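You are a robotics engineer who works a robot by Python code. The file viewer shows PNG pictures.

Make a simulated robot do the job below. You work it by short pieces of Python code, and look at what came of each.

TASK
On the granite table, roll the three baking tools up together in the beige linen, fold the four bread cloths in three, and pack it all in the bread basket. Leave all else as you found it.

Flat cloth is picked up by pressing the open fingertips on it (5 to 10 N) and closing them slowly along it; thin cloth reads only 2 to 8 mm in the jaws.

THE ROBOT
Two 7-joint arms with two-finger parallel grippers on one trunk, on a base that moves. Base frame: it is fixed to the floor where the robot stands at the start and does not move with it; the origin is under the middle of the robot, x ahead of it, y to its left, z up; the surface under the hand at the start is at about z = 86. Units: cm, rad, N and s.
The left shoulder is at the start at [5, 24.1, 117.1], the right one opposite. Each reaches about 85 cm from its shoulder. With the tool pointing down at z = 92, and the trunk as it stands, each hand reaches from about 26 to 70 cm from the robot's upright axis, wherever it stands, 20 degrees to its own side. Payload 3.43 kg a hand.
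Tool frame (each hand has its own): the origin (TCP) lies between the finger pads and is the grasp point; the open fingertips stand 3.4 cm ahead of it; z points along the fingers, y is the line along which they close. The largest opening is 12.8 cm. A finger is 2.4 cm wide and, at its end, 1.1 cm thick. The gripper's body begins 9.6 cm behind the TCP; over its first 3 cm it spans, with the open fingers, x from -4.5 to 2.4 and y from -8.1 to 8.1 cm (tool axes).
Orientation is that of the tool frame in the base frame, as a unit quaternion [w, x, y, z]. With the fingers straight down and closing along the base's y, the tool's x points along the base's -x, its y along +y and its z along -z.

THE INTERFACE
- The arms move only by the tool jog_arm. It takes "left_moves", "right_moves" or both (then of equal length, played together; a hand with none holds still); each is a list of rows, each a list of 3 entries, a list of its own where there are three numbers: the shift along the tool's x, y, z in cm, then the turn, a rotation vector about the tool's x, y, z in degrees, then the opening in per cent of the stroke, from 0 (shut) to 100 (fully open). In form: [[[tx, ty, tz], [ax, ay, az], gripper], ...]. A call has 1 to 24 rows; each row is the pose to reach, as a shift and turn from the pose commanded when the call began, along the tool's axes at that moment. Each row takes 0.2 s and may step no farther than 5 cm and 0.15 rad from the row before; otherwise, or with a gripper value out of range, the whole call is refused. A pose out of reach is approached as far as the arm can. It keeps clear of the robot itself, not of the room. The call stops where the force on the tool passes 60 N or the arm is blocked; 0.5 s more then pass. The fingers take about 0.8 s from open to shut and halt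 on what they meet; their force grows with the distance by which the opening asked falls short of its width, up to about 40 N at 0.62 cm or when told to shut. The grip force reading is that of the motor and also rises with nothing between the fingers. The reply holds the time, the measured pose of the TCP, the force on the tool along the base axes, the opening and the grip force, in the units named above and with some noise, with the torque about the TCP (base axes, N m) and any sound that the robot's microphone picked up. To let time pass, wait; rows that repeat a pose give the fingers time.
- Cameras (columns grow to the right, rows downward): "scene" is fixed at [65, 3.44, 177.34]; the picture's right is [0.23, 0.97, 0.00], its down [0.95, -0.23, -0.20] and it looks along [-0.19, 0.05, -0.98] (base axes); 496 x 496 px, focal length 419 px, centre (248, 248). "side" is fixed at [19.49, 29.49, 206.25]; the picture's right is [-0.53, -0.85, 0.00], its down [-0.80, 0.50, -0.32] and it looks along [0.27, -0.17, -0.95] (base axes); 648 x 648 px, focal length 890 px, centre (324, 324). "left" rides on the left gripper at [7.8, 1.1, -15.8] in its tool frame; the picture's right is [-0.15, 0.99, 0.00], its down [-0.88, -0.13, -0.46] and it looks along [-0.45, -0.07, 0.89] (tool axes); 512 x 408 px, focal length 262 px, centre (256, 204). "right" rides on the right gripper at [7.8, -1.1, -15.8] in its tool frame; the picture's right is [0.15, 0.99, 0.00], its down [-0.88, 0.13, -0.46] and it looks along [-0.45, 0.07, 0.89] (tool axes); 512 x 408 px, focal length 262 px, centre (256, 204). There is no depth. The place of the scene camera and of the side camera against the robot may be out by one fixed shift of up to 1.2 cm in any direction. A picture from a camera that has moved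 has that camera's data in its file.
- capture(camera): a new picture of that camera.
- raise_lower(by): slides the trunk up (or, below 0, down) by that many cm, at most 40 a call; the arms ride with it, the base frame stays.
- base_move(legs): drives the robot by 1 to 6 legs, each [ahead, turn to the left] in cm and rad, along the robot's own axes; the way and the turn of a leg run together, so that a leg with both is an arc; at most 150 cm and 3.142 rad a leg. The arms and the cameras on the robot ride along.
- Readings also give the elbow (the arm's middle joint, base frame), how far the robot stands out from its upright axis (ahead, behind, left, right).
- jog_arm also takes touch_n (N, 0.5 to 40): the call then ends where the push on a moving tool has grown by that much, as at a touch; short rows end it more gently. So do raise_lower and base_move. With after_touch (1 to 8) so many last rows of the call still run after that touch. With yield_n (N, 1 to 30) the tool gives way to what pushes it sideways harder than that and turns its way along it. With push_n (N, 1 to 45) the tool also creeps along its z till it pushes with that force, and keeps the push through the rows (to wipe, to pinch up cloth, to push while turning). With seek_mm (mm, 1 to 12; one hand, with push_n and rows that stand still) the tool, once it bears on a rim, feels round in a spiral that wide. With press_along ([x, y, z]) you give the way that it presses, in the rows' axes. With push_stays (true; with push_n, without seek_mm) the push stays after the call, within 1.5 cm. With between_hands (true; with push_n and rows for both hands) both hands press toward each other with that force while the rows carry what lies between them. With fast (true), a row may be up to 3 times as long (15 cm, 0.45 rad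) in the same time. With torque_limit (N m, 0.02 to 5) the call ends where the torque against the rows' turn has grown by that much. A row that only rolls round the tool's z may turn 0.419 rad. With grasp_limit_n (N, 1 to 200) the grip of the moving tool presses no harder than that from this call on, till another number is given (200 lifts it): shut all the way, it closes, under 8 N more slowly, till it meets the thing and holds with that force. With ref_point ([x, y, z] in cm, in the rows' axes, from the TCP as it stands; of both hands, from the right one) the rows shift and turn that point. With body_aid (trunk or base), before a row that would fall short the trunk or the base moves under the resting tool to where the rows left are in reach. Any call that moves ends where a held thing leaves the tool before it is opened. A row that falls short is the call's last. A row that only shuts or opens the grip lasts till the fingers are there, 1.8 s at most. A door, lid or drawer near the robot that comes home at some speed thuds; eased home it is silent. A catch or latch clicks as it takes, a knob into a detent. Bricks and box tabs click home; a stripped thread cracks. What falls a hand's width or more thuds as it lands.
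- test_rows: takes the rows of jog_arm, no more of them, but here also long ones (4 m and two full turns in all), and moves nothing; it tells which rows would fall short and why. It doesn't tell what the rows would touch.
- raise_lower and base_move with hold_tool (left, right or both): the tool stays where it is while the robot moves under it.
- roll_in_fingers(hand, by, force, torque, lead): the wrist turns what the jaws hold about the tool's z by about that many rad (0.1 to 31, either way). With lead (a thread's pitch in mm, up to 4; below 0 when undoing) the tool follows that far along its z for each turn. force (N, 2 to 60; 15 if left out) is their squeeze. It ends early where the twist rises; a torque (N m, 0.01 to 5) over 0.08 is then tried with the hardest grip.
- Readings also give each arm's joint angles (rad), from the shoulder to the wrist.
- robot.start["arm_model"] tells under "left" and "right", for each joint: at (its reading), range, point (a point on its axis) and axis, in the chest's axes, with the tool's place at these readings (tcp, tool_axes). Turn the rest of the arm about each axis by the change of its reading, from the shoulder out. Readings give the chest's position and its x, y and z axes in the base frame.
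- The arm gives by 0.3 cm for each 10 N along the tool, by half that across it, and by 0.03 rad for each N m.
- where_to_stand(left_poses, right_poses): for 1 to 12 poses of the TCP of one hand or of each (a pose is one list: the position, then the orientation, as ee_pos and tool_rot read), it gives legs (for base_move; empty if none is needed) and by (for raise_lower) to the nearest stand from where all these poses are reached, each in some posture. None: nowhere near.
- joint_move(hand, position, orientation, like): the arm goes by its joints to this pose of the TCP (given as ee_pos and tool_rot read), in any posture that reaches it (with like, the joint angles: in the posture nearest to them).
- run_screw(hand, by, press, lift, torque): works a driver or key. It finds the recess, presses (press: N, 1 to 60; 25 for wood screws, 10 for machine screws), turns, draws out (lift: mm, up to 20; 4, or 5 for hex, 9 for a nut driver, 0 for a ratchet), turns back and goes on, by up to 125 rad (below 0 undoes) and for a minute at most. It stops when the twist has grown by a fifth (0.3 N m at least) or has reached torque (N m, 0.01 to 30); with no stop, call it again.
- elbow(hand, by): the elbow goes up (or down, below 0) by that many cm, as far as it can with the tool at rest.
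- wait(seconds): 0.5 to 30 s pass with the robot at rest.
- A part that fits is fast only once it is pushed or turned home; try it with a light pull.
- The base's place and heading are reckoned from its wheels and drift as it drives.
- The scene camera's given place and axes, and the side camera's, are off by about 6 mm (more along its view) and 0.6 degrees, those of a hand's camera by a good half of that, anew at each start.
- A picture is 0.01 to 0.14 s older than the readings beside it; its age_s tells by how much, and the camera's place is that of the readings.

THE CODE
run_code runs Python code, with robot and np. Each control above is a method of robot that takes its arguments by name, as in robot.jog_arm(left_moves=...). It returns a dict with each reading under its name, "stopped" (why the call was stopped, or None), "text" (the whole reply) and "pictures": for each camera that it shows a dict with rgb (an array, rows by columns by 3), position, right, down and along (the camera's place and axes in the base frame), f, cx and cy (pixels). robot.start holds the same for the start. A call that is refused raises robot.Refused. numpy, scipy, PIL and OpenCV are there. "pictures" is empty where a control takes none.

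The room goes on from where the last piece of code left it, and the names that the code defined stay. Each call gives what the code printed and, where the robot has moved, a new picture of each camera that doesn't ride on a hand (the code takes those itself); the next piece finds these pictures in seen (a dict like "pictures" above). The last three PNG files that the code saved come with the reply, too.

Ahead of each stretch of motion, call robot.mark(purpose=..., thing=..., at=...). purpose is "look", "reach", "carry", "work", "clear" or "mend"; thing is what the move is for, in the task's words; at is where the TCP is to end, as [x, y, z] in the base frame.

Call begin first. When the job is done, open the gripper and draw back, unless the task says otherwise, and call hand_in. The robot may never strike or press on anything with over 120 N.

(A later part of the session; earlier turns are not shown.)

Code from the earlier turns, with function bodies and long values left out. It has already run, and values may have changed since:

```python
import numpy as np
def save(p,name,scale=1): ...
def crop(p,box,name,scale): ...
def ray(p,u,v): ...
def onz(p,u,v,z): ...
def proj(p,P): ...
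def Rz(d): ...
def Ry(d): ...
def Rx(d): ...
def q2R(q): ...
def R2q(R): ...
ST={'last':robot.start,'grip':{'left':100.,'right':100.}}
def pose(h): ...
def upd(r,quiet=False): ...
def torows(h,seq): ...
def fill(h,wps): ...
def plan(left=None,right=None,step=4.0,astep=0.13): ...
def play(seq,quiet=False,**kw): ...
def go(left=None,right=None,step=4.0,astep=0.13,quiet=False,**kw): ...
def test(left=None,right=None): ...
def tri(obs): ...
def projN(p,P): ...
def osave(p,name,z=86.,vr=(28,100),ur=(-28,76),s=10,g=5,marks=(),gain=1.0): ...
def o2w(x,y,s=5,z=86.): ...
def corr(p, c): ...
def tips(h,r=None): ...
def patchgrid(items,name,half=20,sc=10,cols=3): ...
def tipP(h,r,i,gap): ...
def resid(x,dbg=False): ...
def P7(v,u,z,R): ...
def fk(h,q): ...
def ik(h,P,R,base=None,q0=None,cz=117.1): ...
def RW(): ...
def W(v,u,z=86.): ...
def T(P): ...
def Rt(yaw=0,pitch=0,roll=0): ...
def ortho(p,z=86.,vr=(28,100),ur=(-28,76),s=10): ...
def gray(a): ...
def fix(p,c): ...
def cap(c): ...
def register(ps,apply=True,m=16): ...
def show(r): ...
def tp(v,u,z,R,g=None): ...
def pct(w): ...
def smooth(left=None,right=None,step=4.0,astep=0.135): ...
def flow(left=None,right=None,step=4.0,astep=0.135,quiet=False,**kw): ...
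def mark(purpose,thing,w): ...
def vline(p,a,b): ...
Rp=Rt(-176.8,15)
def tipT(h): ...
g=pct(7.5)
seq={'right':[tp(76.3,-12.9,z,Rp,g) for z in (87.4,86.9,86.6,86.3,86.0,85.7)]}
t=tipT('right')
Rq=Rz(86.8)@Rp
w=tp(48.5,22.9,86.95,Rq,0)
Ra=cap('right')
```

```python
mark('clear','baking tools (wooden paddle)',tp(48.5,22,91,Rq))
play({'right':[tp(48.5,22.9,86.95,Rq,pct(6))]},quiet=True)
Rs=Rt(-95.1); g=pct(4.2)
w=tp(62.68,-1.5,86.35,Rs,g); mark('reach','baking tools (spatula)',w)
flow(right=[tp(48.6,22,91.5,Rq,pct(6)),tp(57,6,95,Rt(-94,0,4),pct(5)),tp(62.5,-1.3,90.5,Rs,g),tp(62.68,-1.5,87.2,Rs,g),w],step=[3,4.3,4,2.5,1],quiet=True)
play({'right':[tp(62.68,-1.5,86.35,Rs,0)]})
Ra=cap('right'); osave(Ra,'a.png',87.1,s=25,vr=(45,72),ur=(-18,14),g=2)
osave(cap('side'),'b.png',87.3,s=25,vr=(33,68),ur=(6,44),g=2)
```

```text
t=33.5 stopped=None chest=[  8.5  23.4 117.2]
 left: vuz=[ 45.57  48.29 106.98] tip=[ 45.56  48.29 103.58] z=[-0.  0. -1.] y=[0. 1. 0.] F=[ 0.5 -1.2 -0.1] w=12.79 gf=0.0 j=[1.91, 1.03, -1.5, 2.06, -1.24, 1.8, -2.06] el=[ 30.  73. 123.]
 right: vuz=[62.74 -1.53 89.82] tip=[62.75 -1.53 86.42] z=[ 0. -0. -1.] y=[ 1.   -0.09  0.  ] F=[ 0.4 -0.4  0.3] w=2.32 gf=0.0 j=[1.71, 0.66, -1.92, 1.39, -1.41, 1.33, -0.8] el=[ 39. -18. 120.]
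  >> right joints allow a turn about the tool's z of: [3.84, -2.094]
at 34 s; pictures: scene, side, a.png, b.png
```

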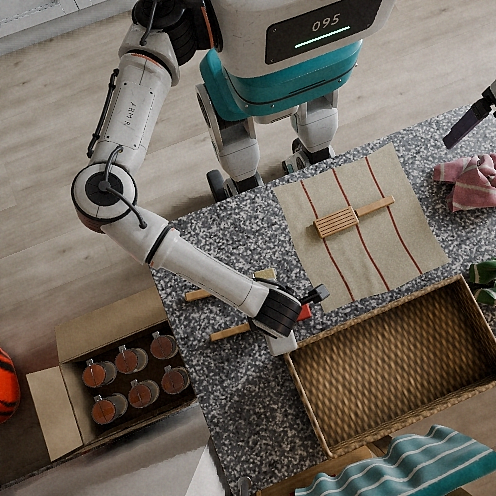

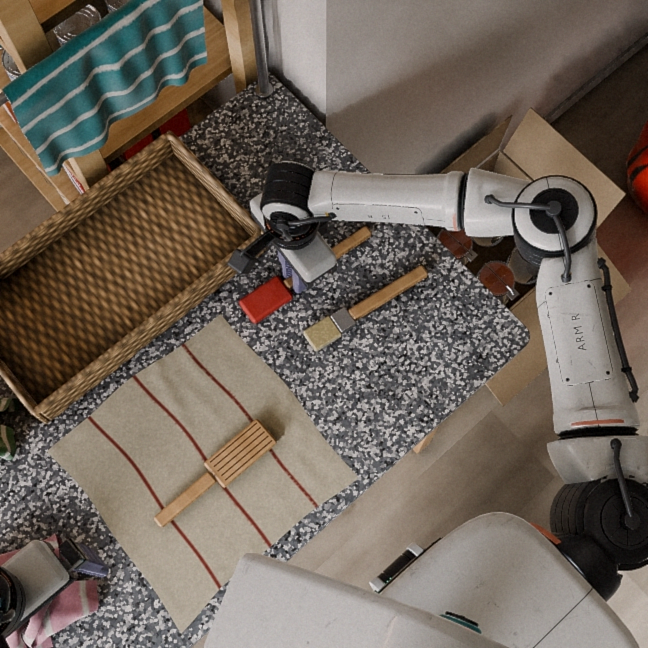

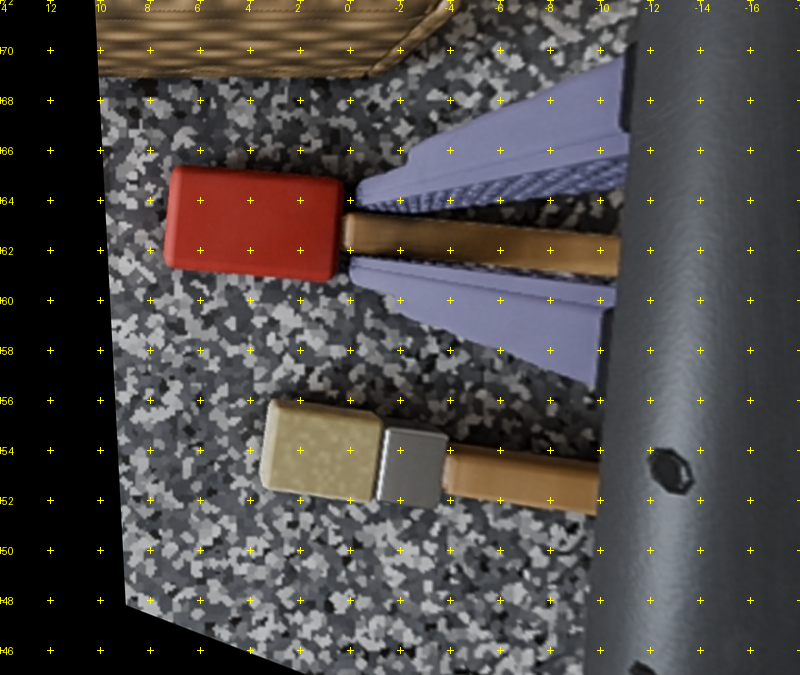

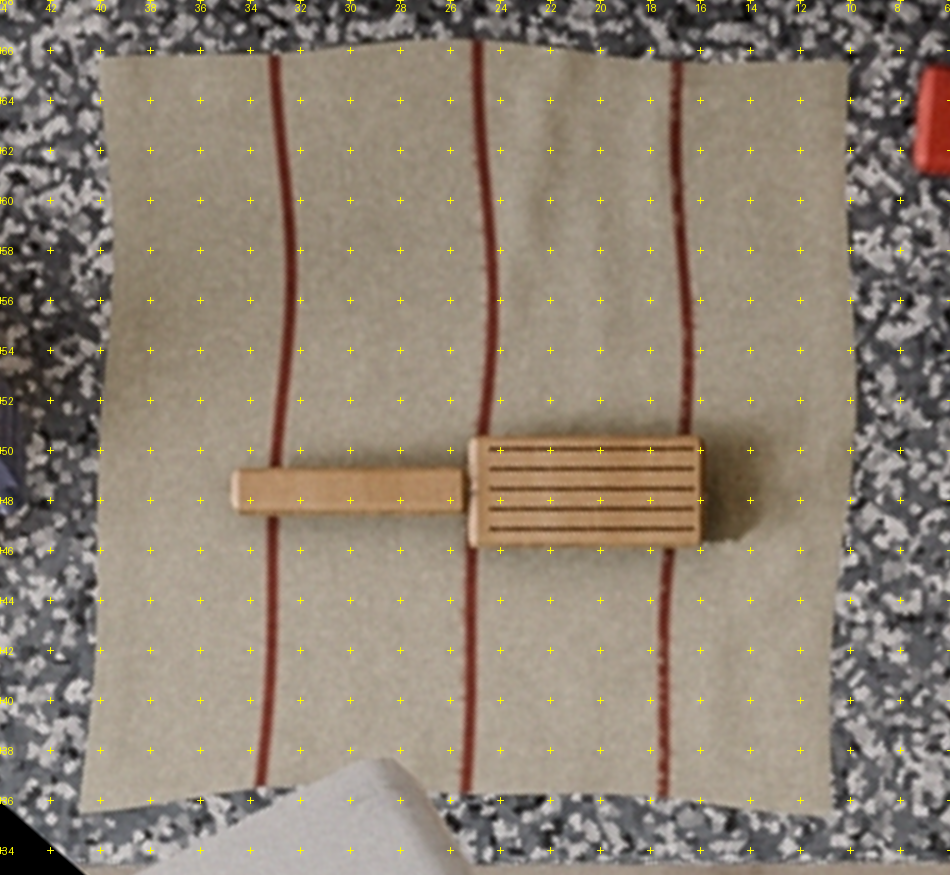

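```python
def grip(left=None,right=None,n=1,quiet=False,**kw):
    a={}
    for h,g in(('left',left),('right',right)):
        if g is not None: a[h+'_moves']=[[[0,0,0],[0,0,0],float(g)]]*n; ST['grip'][h]=g
    return upd(robot.jog_arm(**a,**kw),quiet)
r=grip(right=0)
if r['right_gripper_force']>10:
    Rq=Rt(-90); w=tp(48.4,27.3,87.85,Rq,0); mark('carry','baking tools (spatula)',w)
    flow(right=[tp(62,-1,90.5,Rs),tp(55,12,94,Rt(-93)),tp(48.6,26.5,91.5,Rq),tp(48.4,27.3,88.6,Rq),w],step=[3,4.2,4,2.5,1])
    Ra=cap('right'); osave(Ra,'a.png',88.4,s=25,vr=(33,68),ur=(6,44),g=2)
    osave(cap('side'),'b.png',88,s=25,vr=(33,68),ur=(6,44),g=2)
```

```text
t=34.1 stopped=None chest=[  8.5  23.4 117.2]
 left: vuz=[ 45.57  48.29 106.98] tip=[ 45.56  48.29 103.58] z=[-0.  0. -1.] y=[0. 1. 0.] F=[ 0.6 -1.1 -0.1] w=12.79 gf=0.1 j=[1.91, 1.03, -1.5, 2.06, -1.24, 1.8, -2.06] el=[ 30.  73. 123.]
 right: vuz=[62.74 -1.54 89.82] tip=[62.75 -1.54 86.42] z=[ 0. -0. -1.] y=[ 1.   -0.09  0.  ] F=[ 0.3 -0.6  0.3] w=1.51 gf=18.8 j=[1.71, 0.66, -1.92, 1.39, -1.41, 1.33, -0.8] el=[ 39. -18. 120.]
  >> right joints allow a turn about the tool's z of: [3.84, -2.094]
t=36.9 stopped=None chest=[  8.5  23.4 117.2]
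 left: vuz=[ 45.57  48.29 106.98] tip=[ 45.56  48.29 103.58] z=[-0.  0. -1.] y=[0. 1. 0.] F=[ 0.5 -1.7  0.9] w=12.79 gf=0.0 j=[1.91, 1.03, -1.5, 2.06, -1.24, 1.8, -2.06] el=[ 30.  73. 123.]
 right: vuz=[48.47 27.4  91.29] tip=[48.46 27.43 87.89] z=[-0.    0.01 -1.  ] y=[ 1.   -0.01 -0.  ] F=[ 0.1 -0.4 -0.5] w=1.51 gf=19.1 j=[1.78, 0.08, -1.87, 1.62, -1.36, 1.28, -0.09] el=[ 44.  -1. 123.]
  >> right joints allow a turn about the tool's z of: [3.316, -2.793]
at 37 s; pictures: scene, side, a.png, b.png
```

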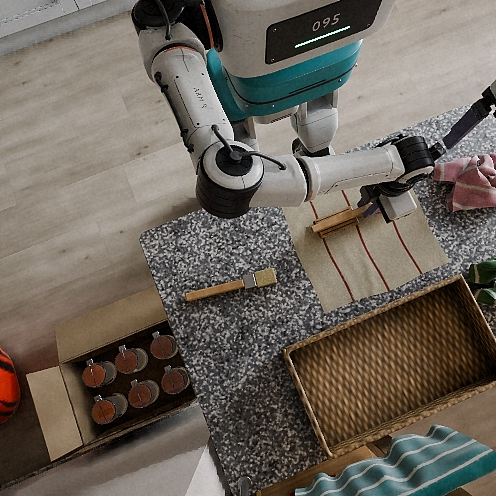

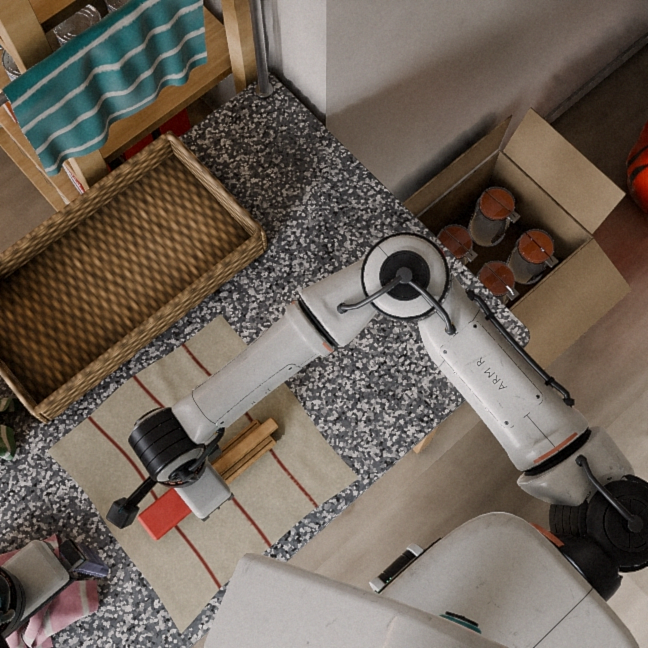

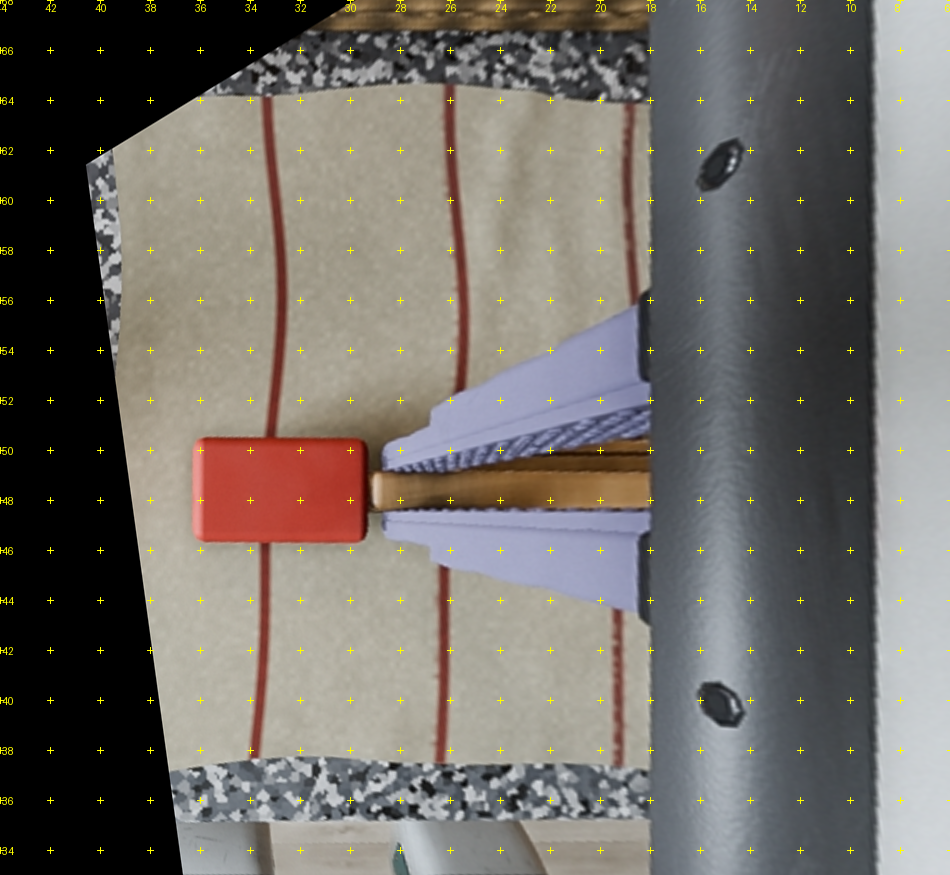

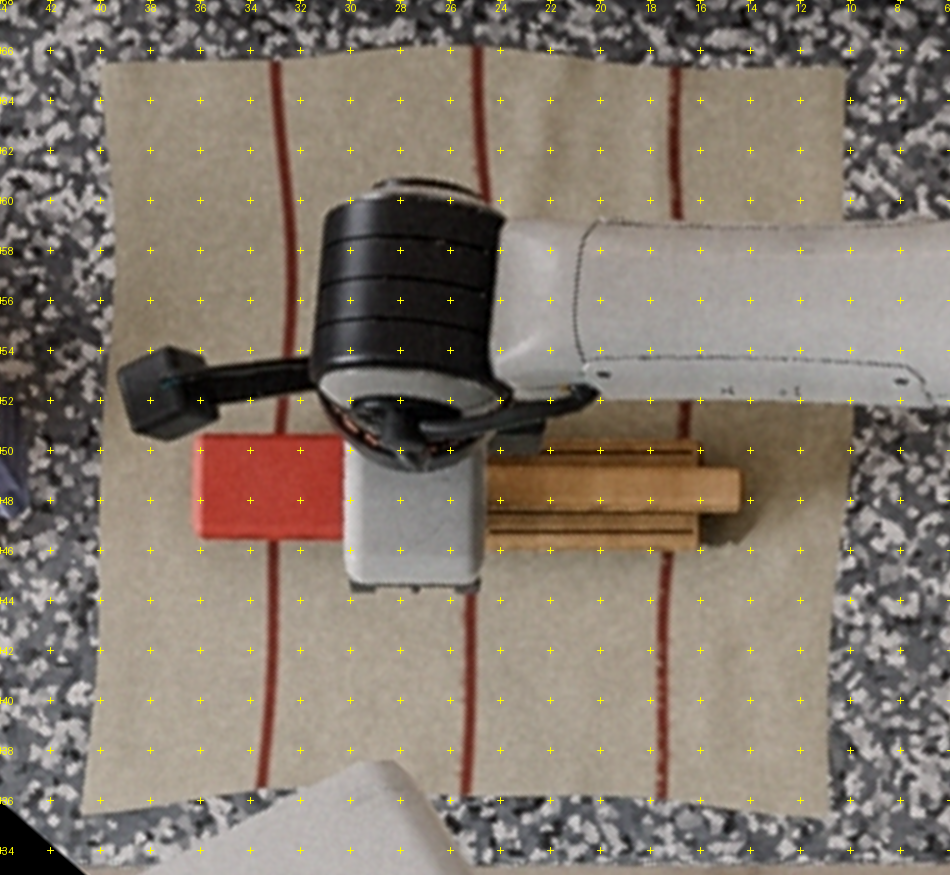

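```python
mark('clear','baking tools (spatula)',tp(48.4,27,92,Rq))
grip(right=pct(4.2),n=2,quiet=True)
Rs=Rt(-98.5); g=pct(4.2)
w=tp(53.12,-5.4,86.35,Rs,g); mark('reach','baking tools (brush)',w)
flow(right=[tp(48.4,26.8,92,Rq),tp(51,10,94.5,Rt(-94)),tp(53,-4.8,90.5,Rs),tp(53.12,-5.4,87.2,Rs),w],step=[3,4.3,4,2.5,1],quiet=True)
r=grip(right=0,n=2)
Dk,Sk=cap('side'),cap('scene')
osave(Dk,'b.png',88.5,s=25,vr=(33,68),ur=(6,44),g=2);osave(Sk,'c.png',88.5,s=25,vr=(33,68),ur=(6,44),g=2)
osave(cap('right'),'a.png',87.1,s=25,vr=(40,66),ur=(-18,14),g=2)
```

```text
t=42.7 stopped=None chest=[  8.5  23.4 117.1]
 left: vuz=[ 45.57  48.29 106.98] tip=[ 45.56  48.29 103.58] z=[-0.  0. -1.] y=[0. 1. 0.] F=[ 1.4 -0.4  0.9] w=12.79 gf=0.1 j=[1.91, 1.03, -1.5, 2.06, -1.24, 1.8, -2.06] el=[ 30.  73. 123.]
 right: vuz=[53.16 -5.44 89.95] tip=[53.18 -5.45 86.55] z=[ 0. -0. -1.] y=[ 0.99 -0.15  0.  ] F=[ 0.3 -1.2  1.8] w=1.71 gf=17.7 j=[1.81, 0.98, -1.99, 1.84, -1.5, 1.32, -0.6] el=[ 32. -25. 121.]
  >> right joints allow a turn about the tool's z of: [3.491, -2.269]
at 43 s; pictures: scene, side, b.png, c.png, a.png
```

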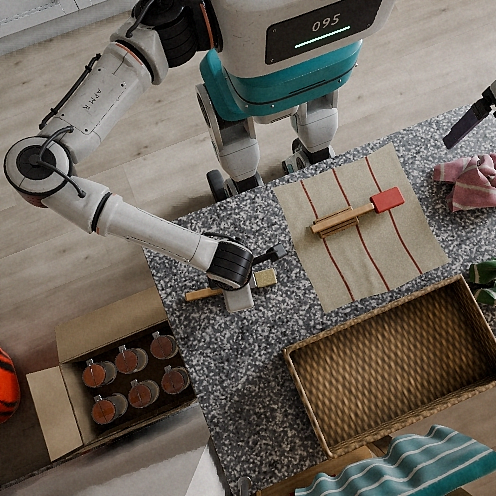

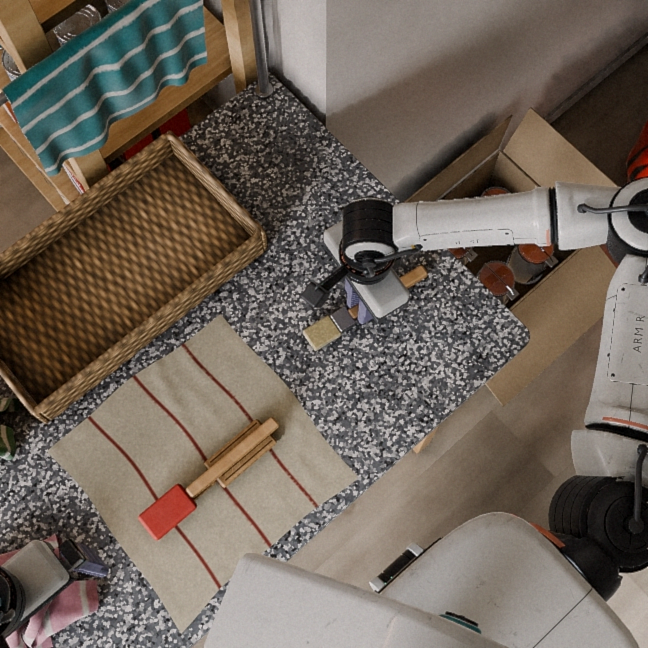

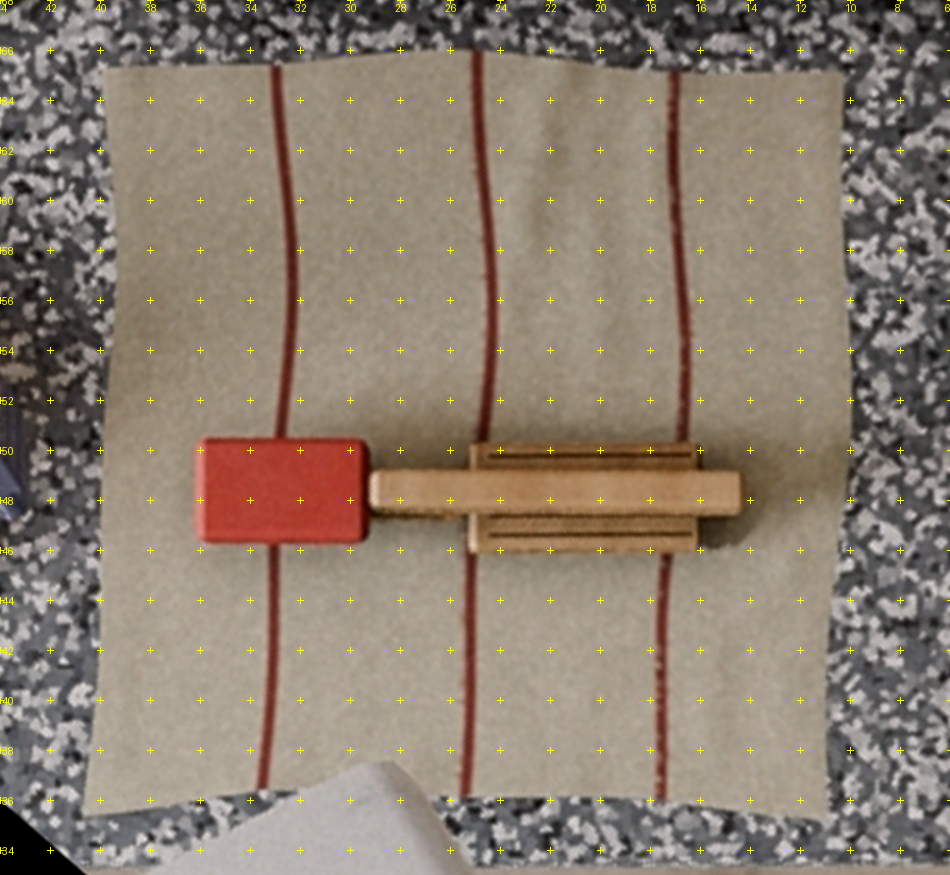

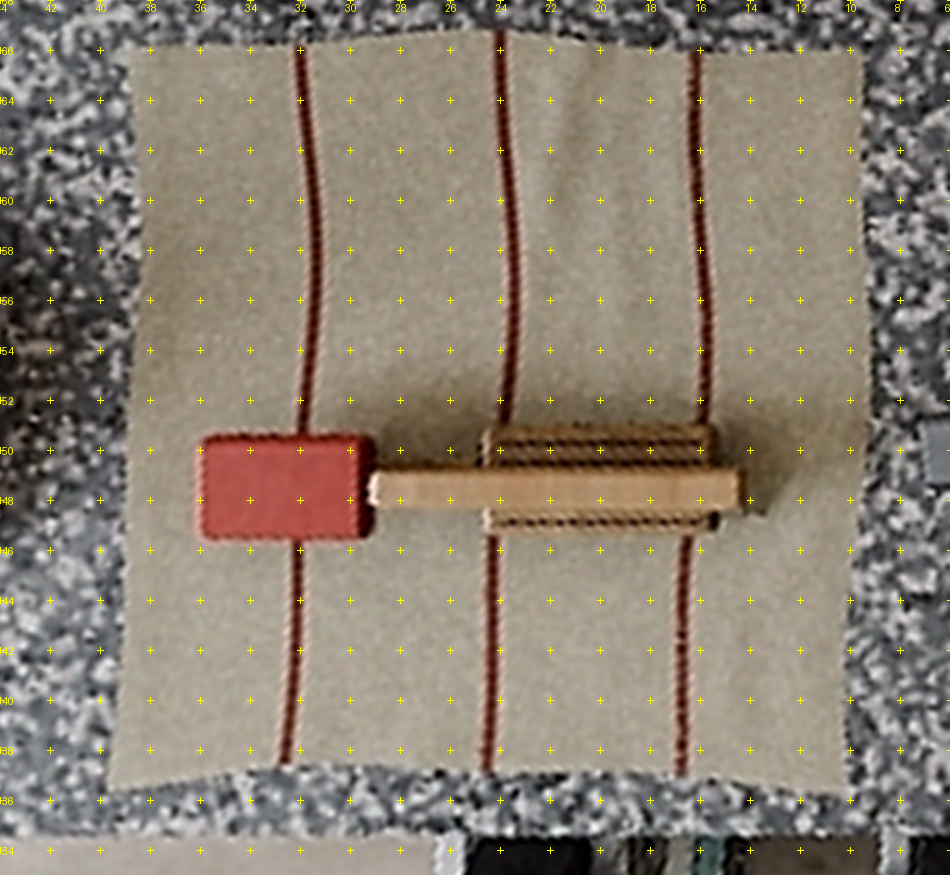

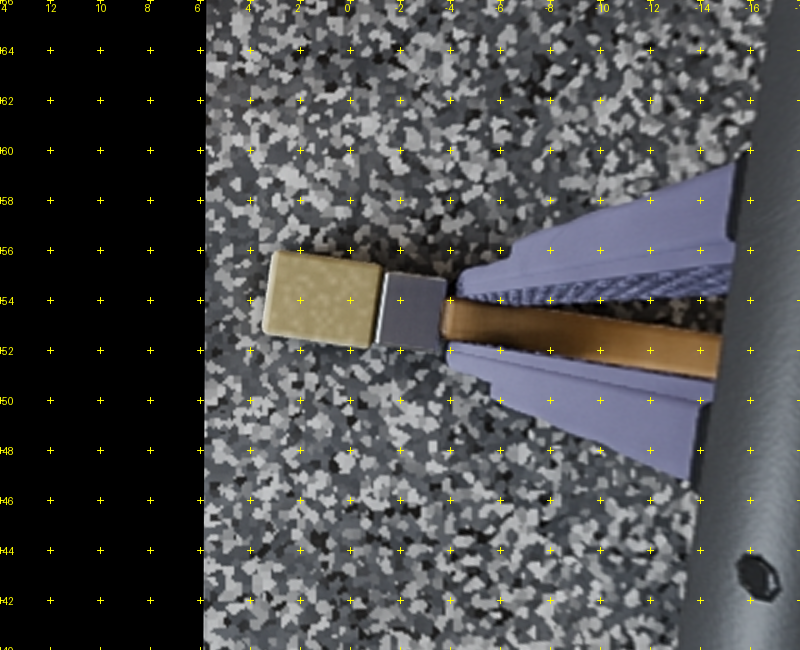

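```python
Rq=Rt(-90); w=tp(48.35,26.7,89.15,Rq,0); mark('carry','baking tools (brush)',w)
flow(right=[tp(53,-5,90.5,Rs),tp(50.5,10,95,Rt(-94)),tp(48.5,26,92.5,Rq),tp(48.35,26.7,89.9,Rq),w],step=[3,4.2,4,2.5,1])
mark('clear','baking tools (brush)',tp(48.4,26.7,93,Rq))
grip(right=pct(4.2),n=2,quiet=True)
Ra=cap('right'); osave(Ra,'a.png',89.6,s=25,vr=(33,68),ur=(6,44),g=2)
test(right=[tp(47,24,95,Rq),tp(41,16,96,Rt(-30)),tp(37.6,14.5,90,Rt(0)),tp(37.6,14.5,86.2,Rt(0))],left=[tp(44,47,101,Rt(0)),tp(41,42,97,Rt(0)),tp(37.6,36.5,90,Rt(0)),tp(37.6,36.5,86.2,Rt(0))])
```

```text
t=45.6 stopped=None chest=[  8.5  23.4 117.1]
 left: vuz=[ 45.56  48.28 106.99] tip=[ 45.54  48.28 103.59] z=[-0.  0. -1.] y=[0. 1. 0.] F=[ 1.2 -0.2  0.5] w=12.79 gf=0.0 j=[1.91, 1.03, -1.5, 2.06, -1.24, 1.8, -2.06] el=[ 30.  73. 123.]
 right: vuz=[48.49 26.84 92.74] tip=[48.51 26.83 89.34] z=[ 0. -0. -1.] y=[1. 0. 0.] F=[ 2.2 -3.   7.1] w=1.71 gf=17.6 j=[1.8, 0.1, -1.85, 1.64, -1.36, 1.31, -0.09] el=[ 44.  -2. 124.]
  >> right joints allow a turn about the tool's z of: [3.491, -2.793]
every row is in reach
at 47 s; pictures: scene, side, a.png
```

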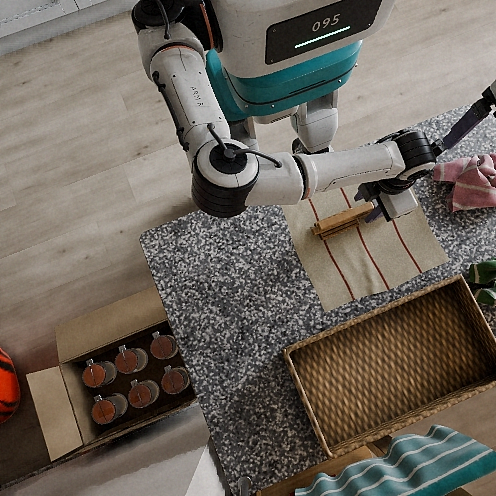

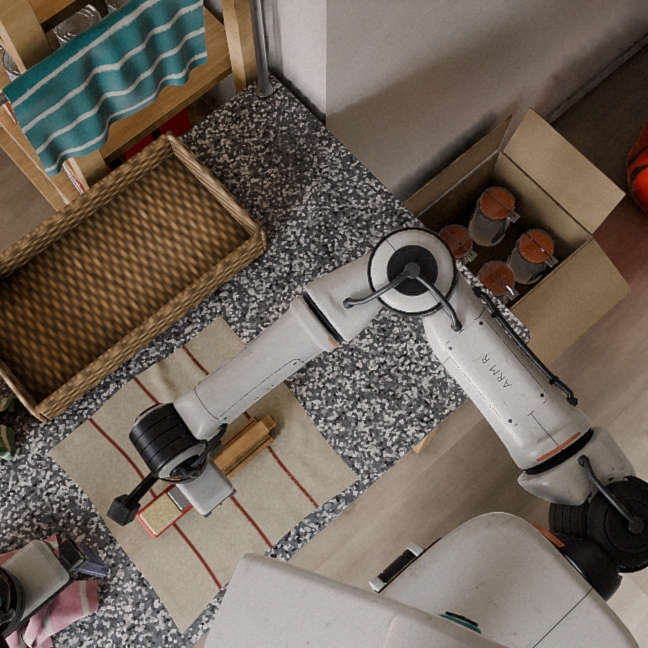

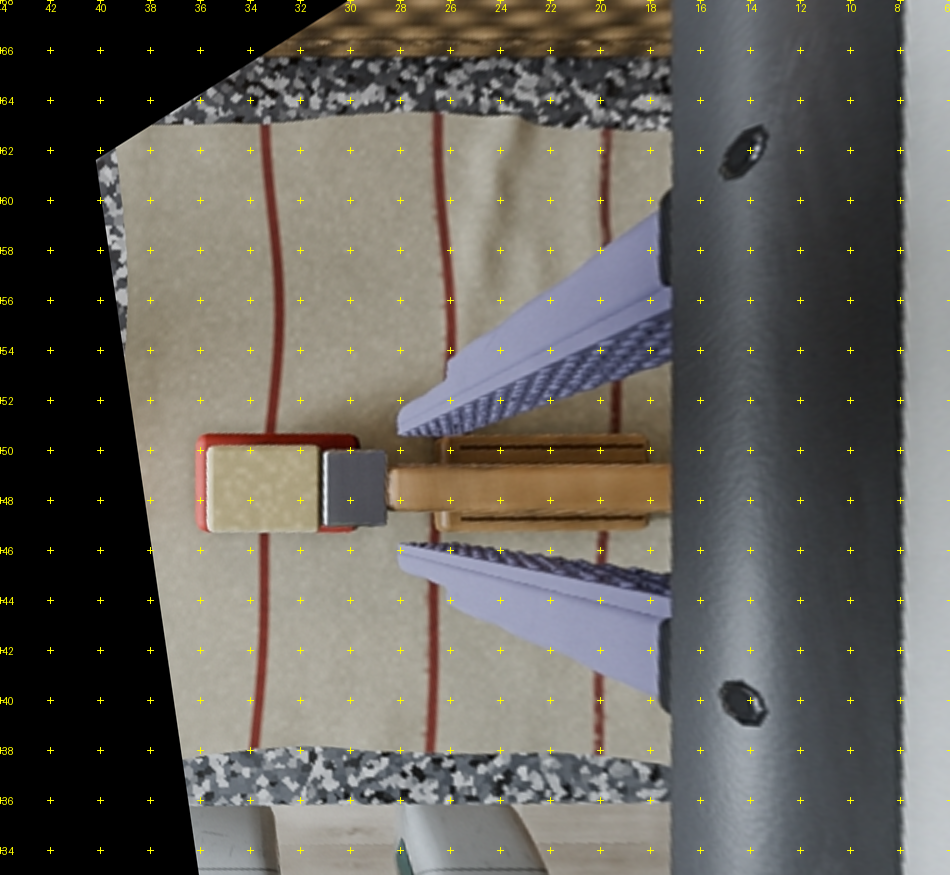

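```python
g=pct(4.2)
wr=tp(36.6,14.3,86.6,Rt(0),g); wl=tp(36.8,37.4,86.6,Rt(0),g); mark('reach','beige linen',wr)
flow(right=[tp(48.3,26.3,93.5,Rq,g),tp(41,16,95,Rt(-30)),tp(36.8,14.3,89.5,Rt(0)),wr],left=[tp(44.5,48,102,Rt(0),90),tp(40,43,97,Rt(0),55),tp(37,37.6,89.5,Rt(0),g),wl],step=[3,4,4,1.5])
La,Ra=cap('left'),cap('right'); save(La,'left.png',2); save(Ra,'right.png',2)
```

```text
t=50.5 stopped=None chest=[  8.5  23.4 117.1]
 left: vuz=[36.76 37.44 89.95] tip=[36.76 37.46 86.55] z=[ 0.    0.01 -1.  ] y=[-0.    1.    0.01] F=[ 1.3 -0.1  2.6] w=4.23 gf=0.1 j=[1.6, 0.75, -1.75, 2.41, -1.68, 1.45, -1.48] el=[ 38.  67. 117.]
 right: vuz=[36.43 14.2  89.82] tip=[36.41 14.2  86.42] z=[-0.  0. -1.] y=[-0.  1.  0.] F=[-0.4 -0.4 -1.6] w=4.21 gf=0.0 j=[1.7, 0.53, -1.84, 2.33, -1.62, 1.35, -1.36] el=[ 41. -15. 120.]
  >> left joints allow a turn about the tool's z of: [1.396, -4.538] | right joints allow a turn about the tool's z of: [4.363, -1.571]
at 51 s; pictures: scene, side, left.png, right.png
```

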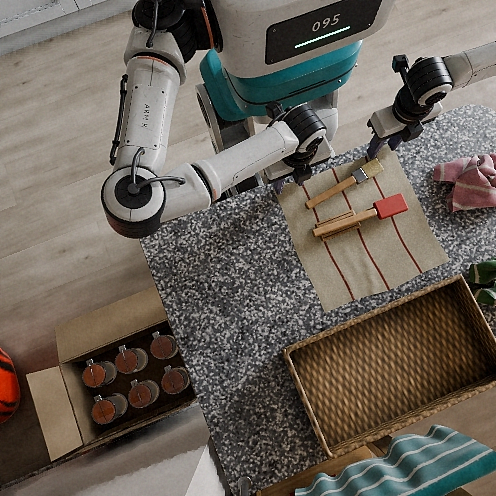

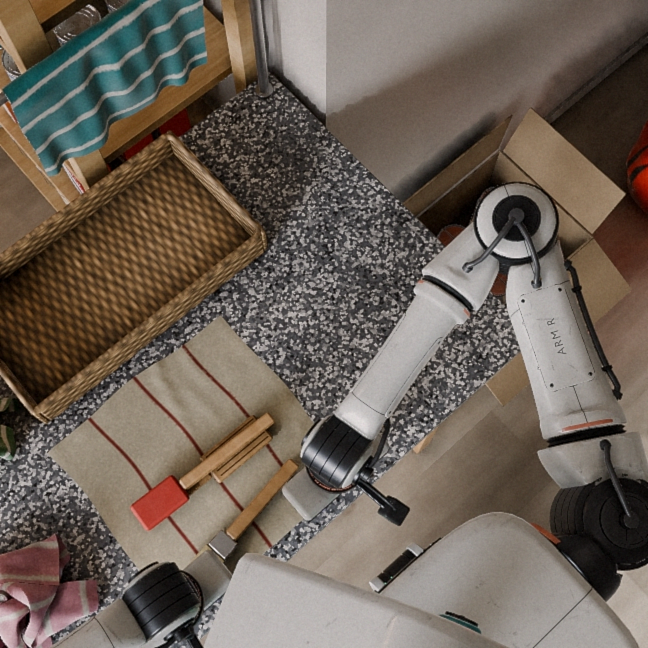

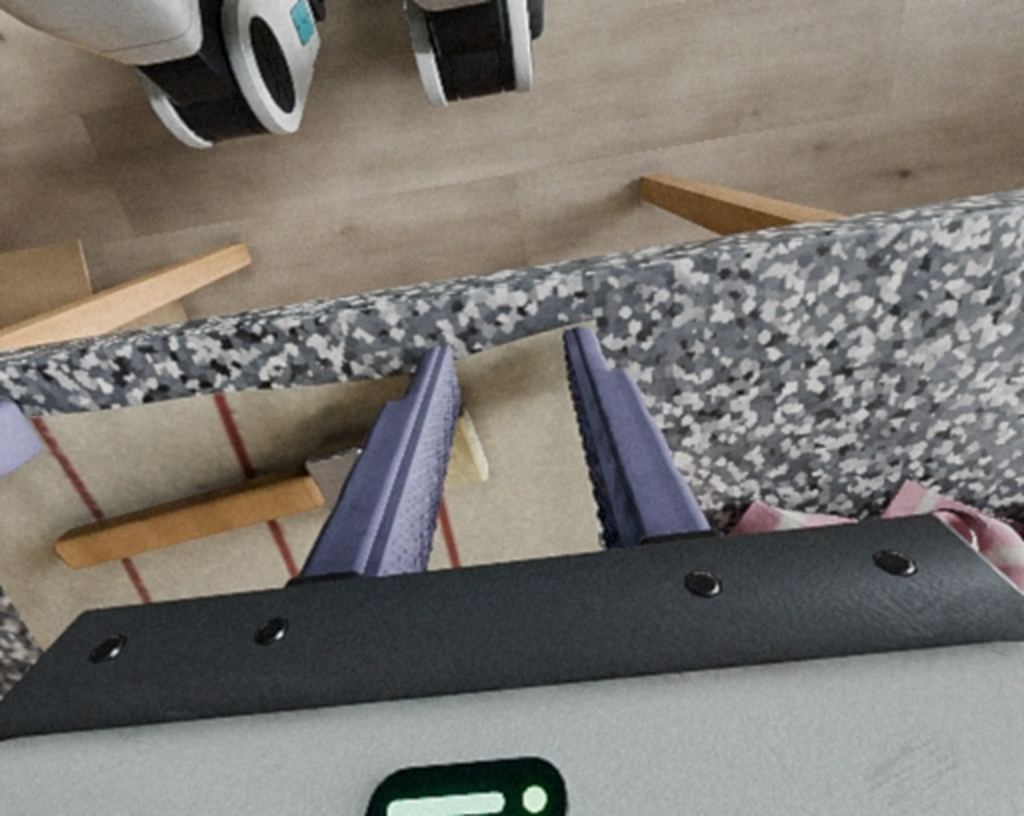

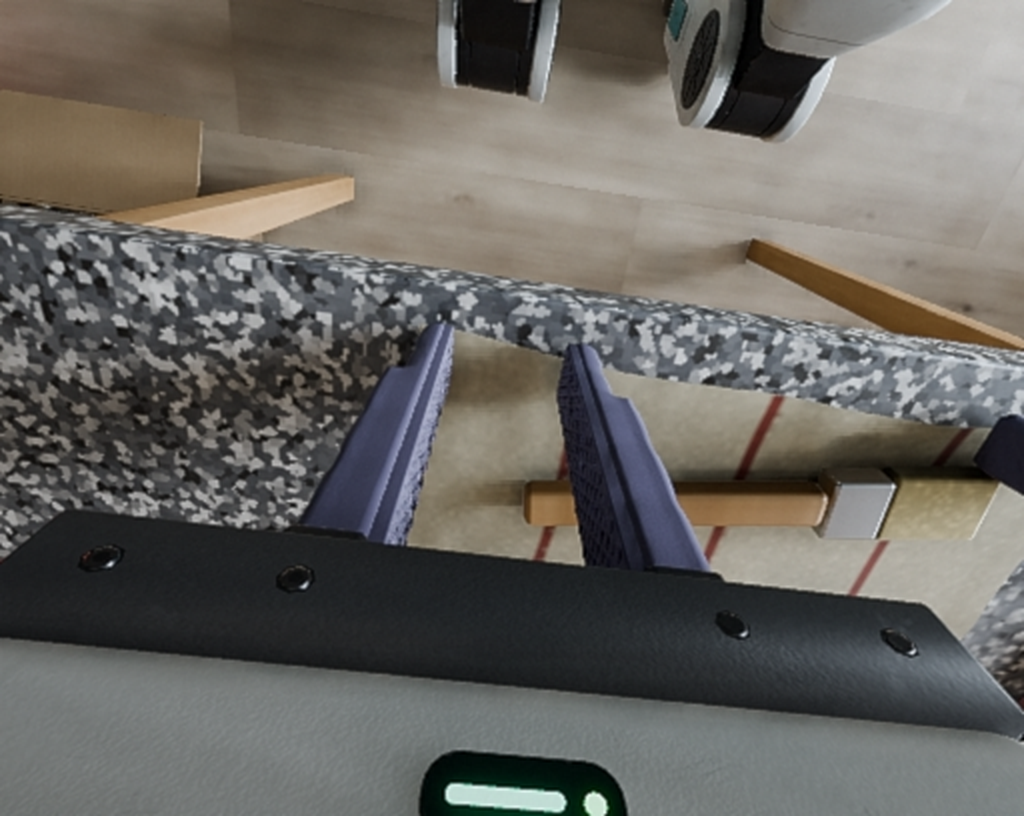

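```python
Dk,Sk=cap('side'),cap('scene')
osave(Dk,'b.png',87.5,s=25,vr=(33,68),ur=(6,44),g=2);osave(Sk,'c.png',87.5,s=25,vr=(33,68),ur=(6,44),g=2)
osave(Ra,'a.png',87.4,s=25,vr=(33,55),ur=(6,44),g=2)
```

```text
at 51 s; pictures: b.png, c.png, a.png
```

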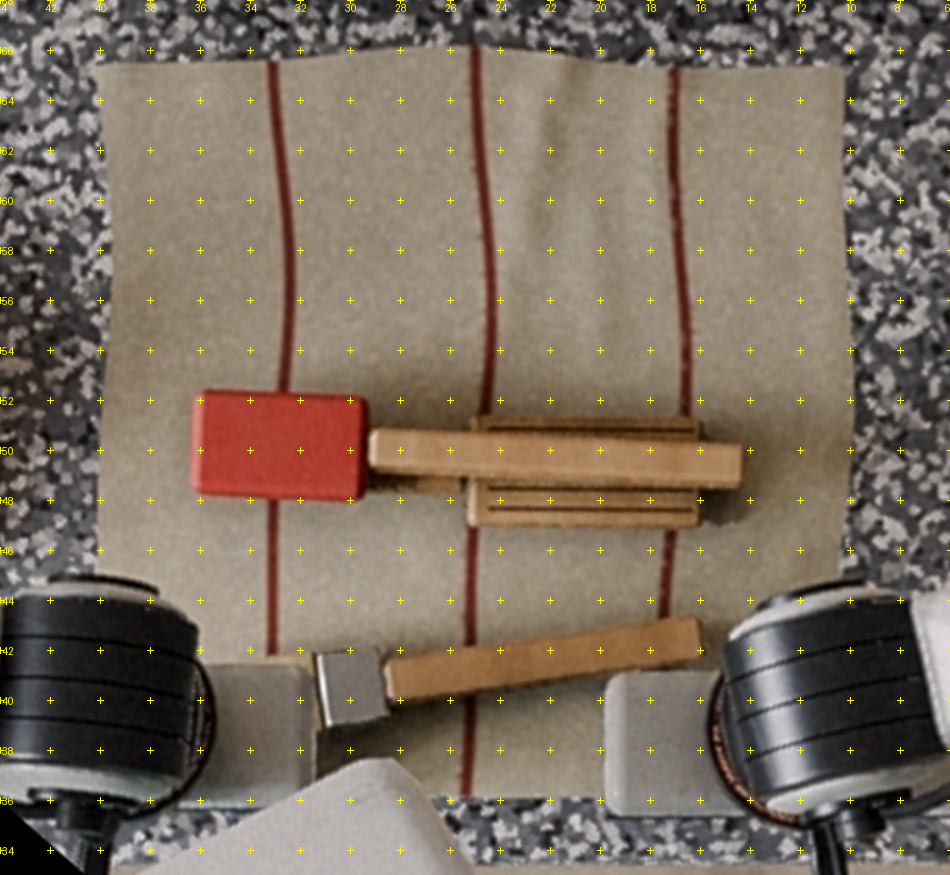

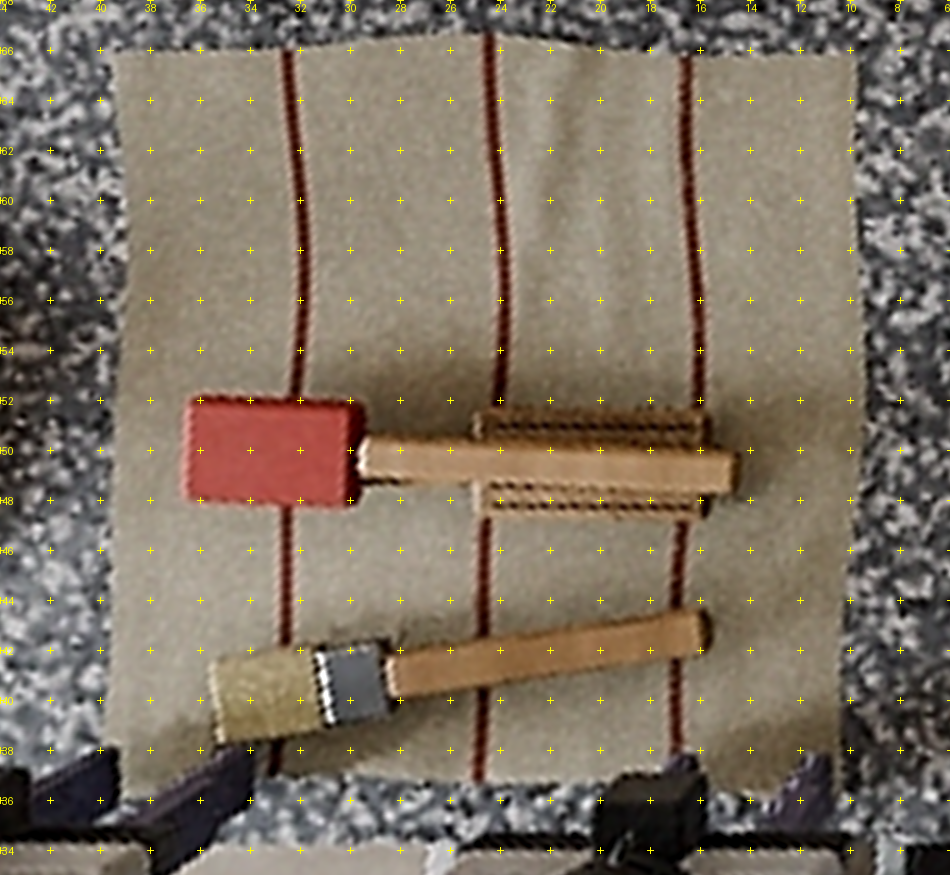

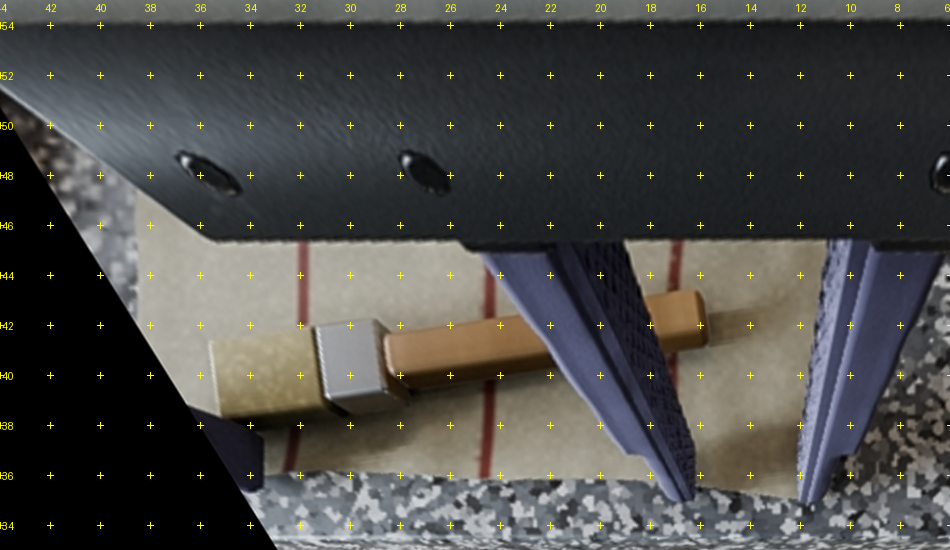

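```python
def pinch(left=None,right=None,push=7,n0=3,dw=0.55,quiet=False,**kw):
    # left/right: shift of the hand (table v,u) while it closes
    a={}; hs={h:s for h,s in(('left',left),('right',right)) if s is not None}
    n=max(int(np.ceil(ST['grip'][h]*.128/dw)) for h in hs)
    for h,s in hs.items():
        p,R=pose(h); d=R.T@RW()@np.array([s[0],s[1],0.]); g0=ST['grip'][h]
        rows=[[[0,0,0],[0,0,0],g0]]*n0+[[[float(c) for c in d*(j/n)],[0,0,0],float(g0*(1-j/n))] for j in range(1,n+1)]
        a[h+'_moves']=rows+[rows[-1]]*2; ST['grip'][h]=0
    return upd(robot.jog_arm(**a,push_n=push,**kw),quiet)
mark('work','beige linen',tp(36.6,15.8,86.3,Rt(0)))
pinch(left=(0,-1.5),right=(0,1.5),grasp_limit_n=200)
La,Ra=cap('left'),cap('right'); save(La,'left.png',2); save(Ra,'right.png',2)
```

```text
t=53.4 stopped=None chest=[  8.4  23.4 117.1]
 left: vuz=[36.81 35.92 89.52] tip=[36.84 35.93 86.12] z=[ 0.01  0.   -1.  ] y=[-0.  1.  0.] F=[0.8 1.7 5.7] w=0.0 gf=31.3 j=[1.58, 0.69, -1.75, 2.39, -1.7, 1.45, -1.43] el=[ 39.  66. 117.]
 right: vuz=[36.39 15.6  89.55] tip=[36.4  15.6  86.15] z=[ 0. -0. -1.] y=[-0.  1. -0.] F=[-0.2 -2.5  6.9] w=0.72 gf=22.3 j=[1.68, 0.47, -1.83, 2.3, -1.64, 1.35, -1.32] el=[ 42. -13. 120.]
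  >> left joints allow a turn about the tool's z of: [1.571, -4.538] | right joints allow a turn about the tool's z of: [4.363, -1.571]
at 53 s; pictures: scene, side, left.png, right.png
```

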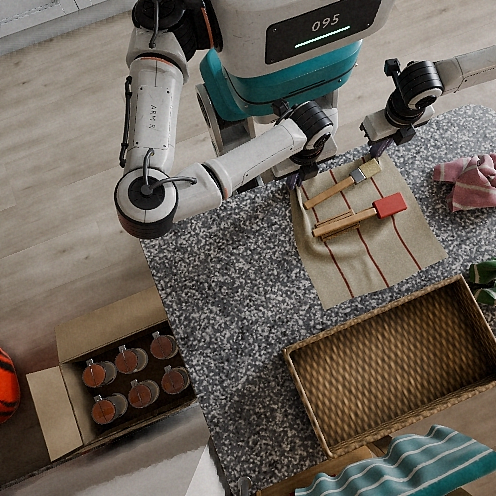

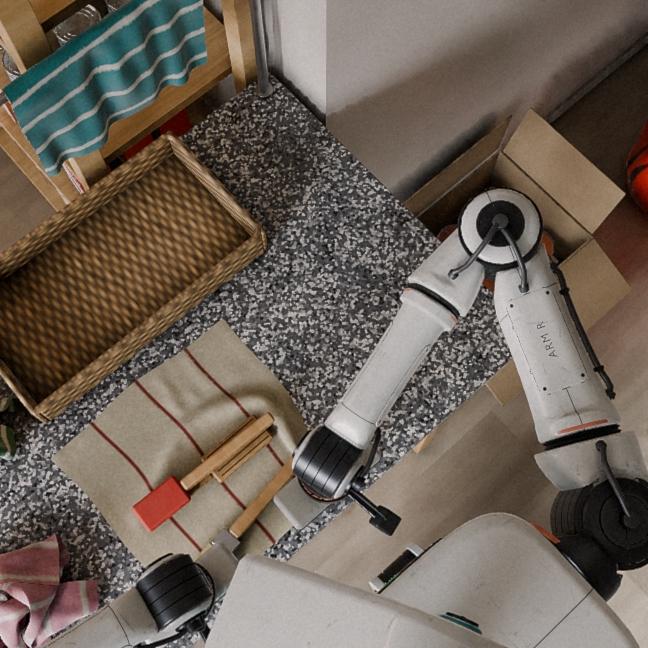

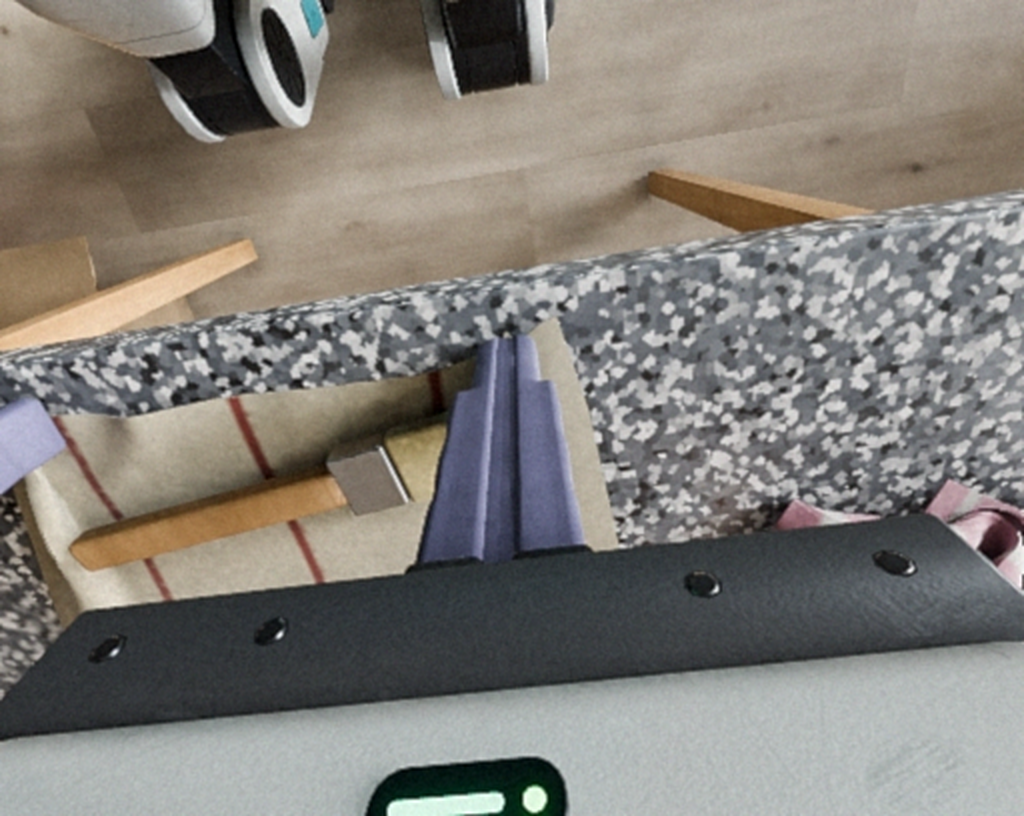

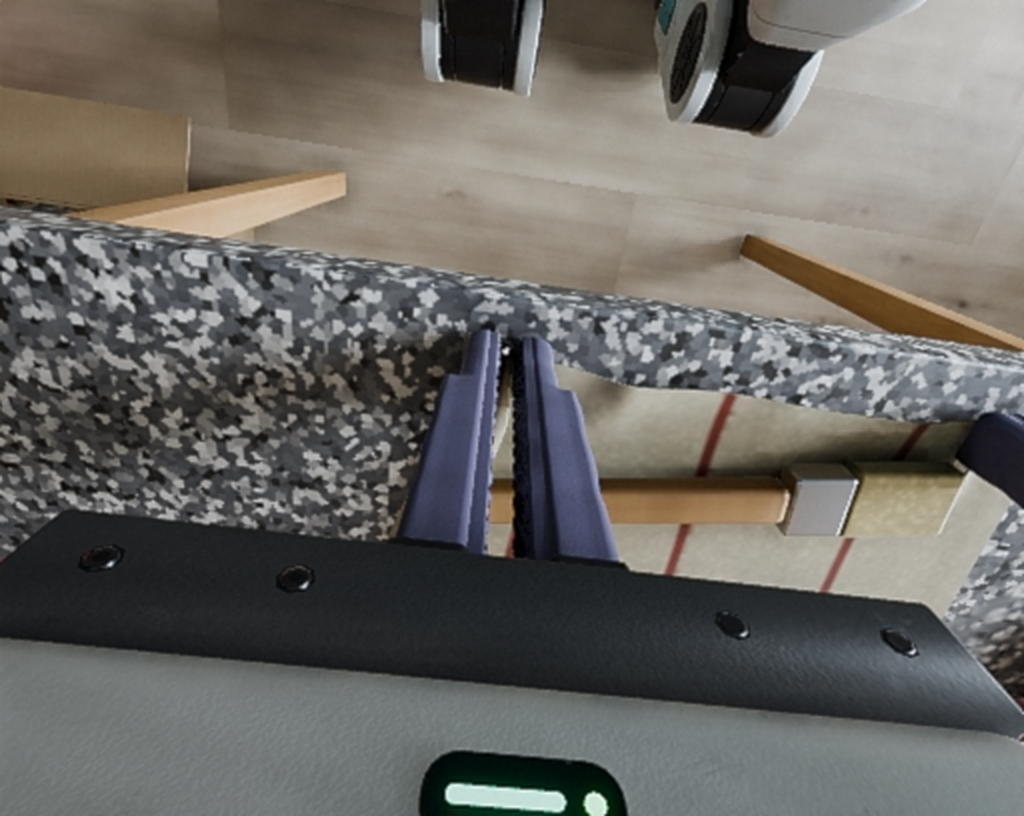

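```python
Dk,Sk=cap('side'),cap('scene');La=cap('left')
osave(Dk,'b.png',86.3,s=25,vr=(33,68),ur=(6,44),g=2);osave(Sk,'c.png',86.3,s=25,vr=(33,68),ur=(6,44),g=2)
osave(La,'a.png',86.3,s=30,vr=(32,50),ur=(10,46),g=2)
print(robot.capture(camera='left')['taken'])
```

```text
at 53 s; pictures: b.png, c.png, a.png
```

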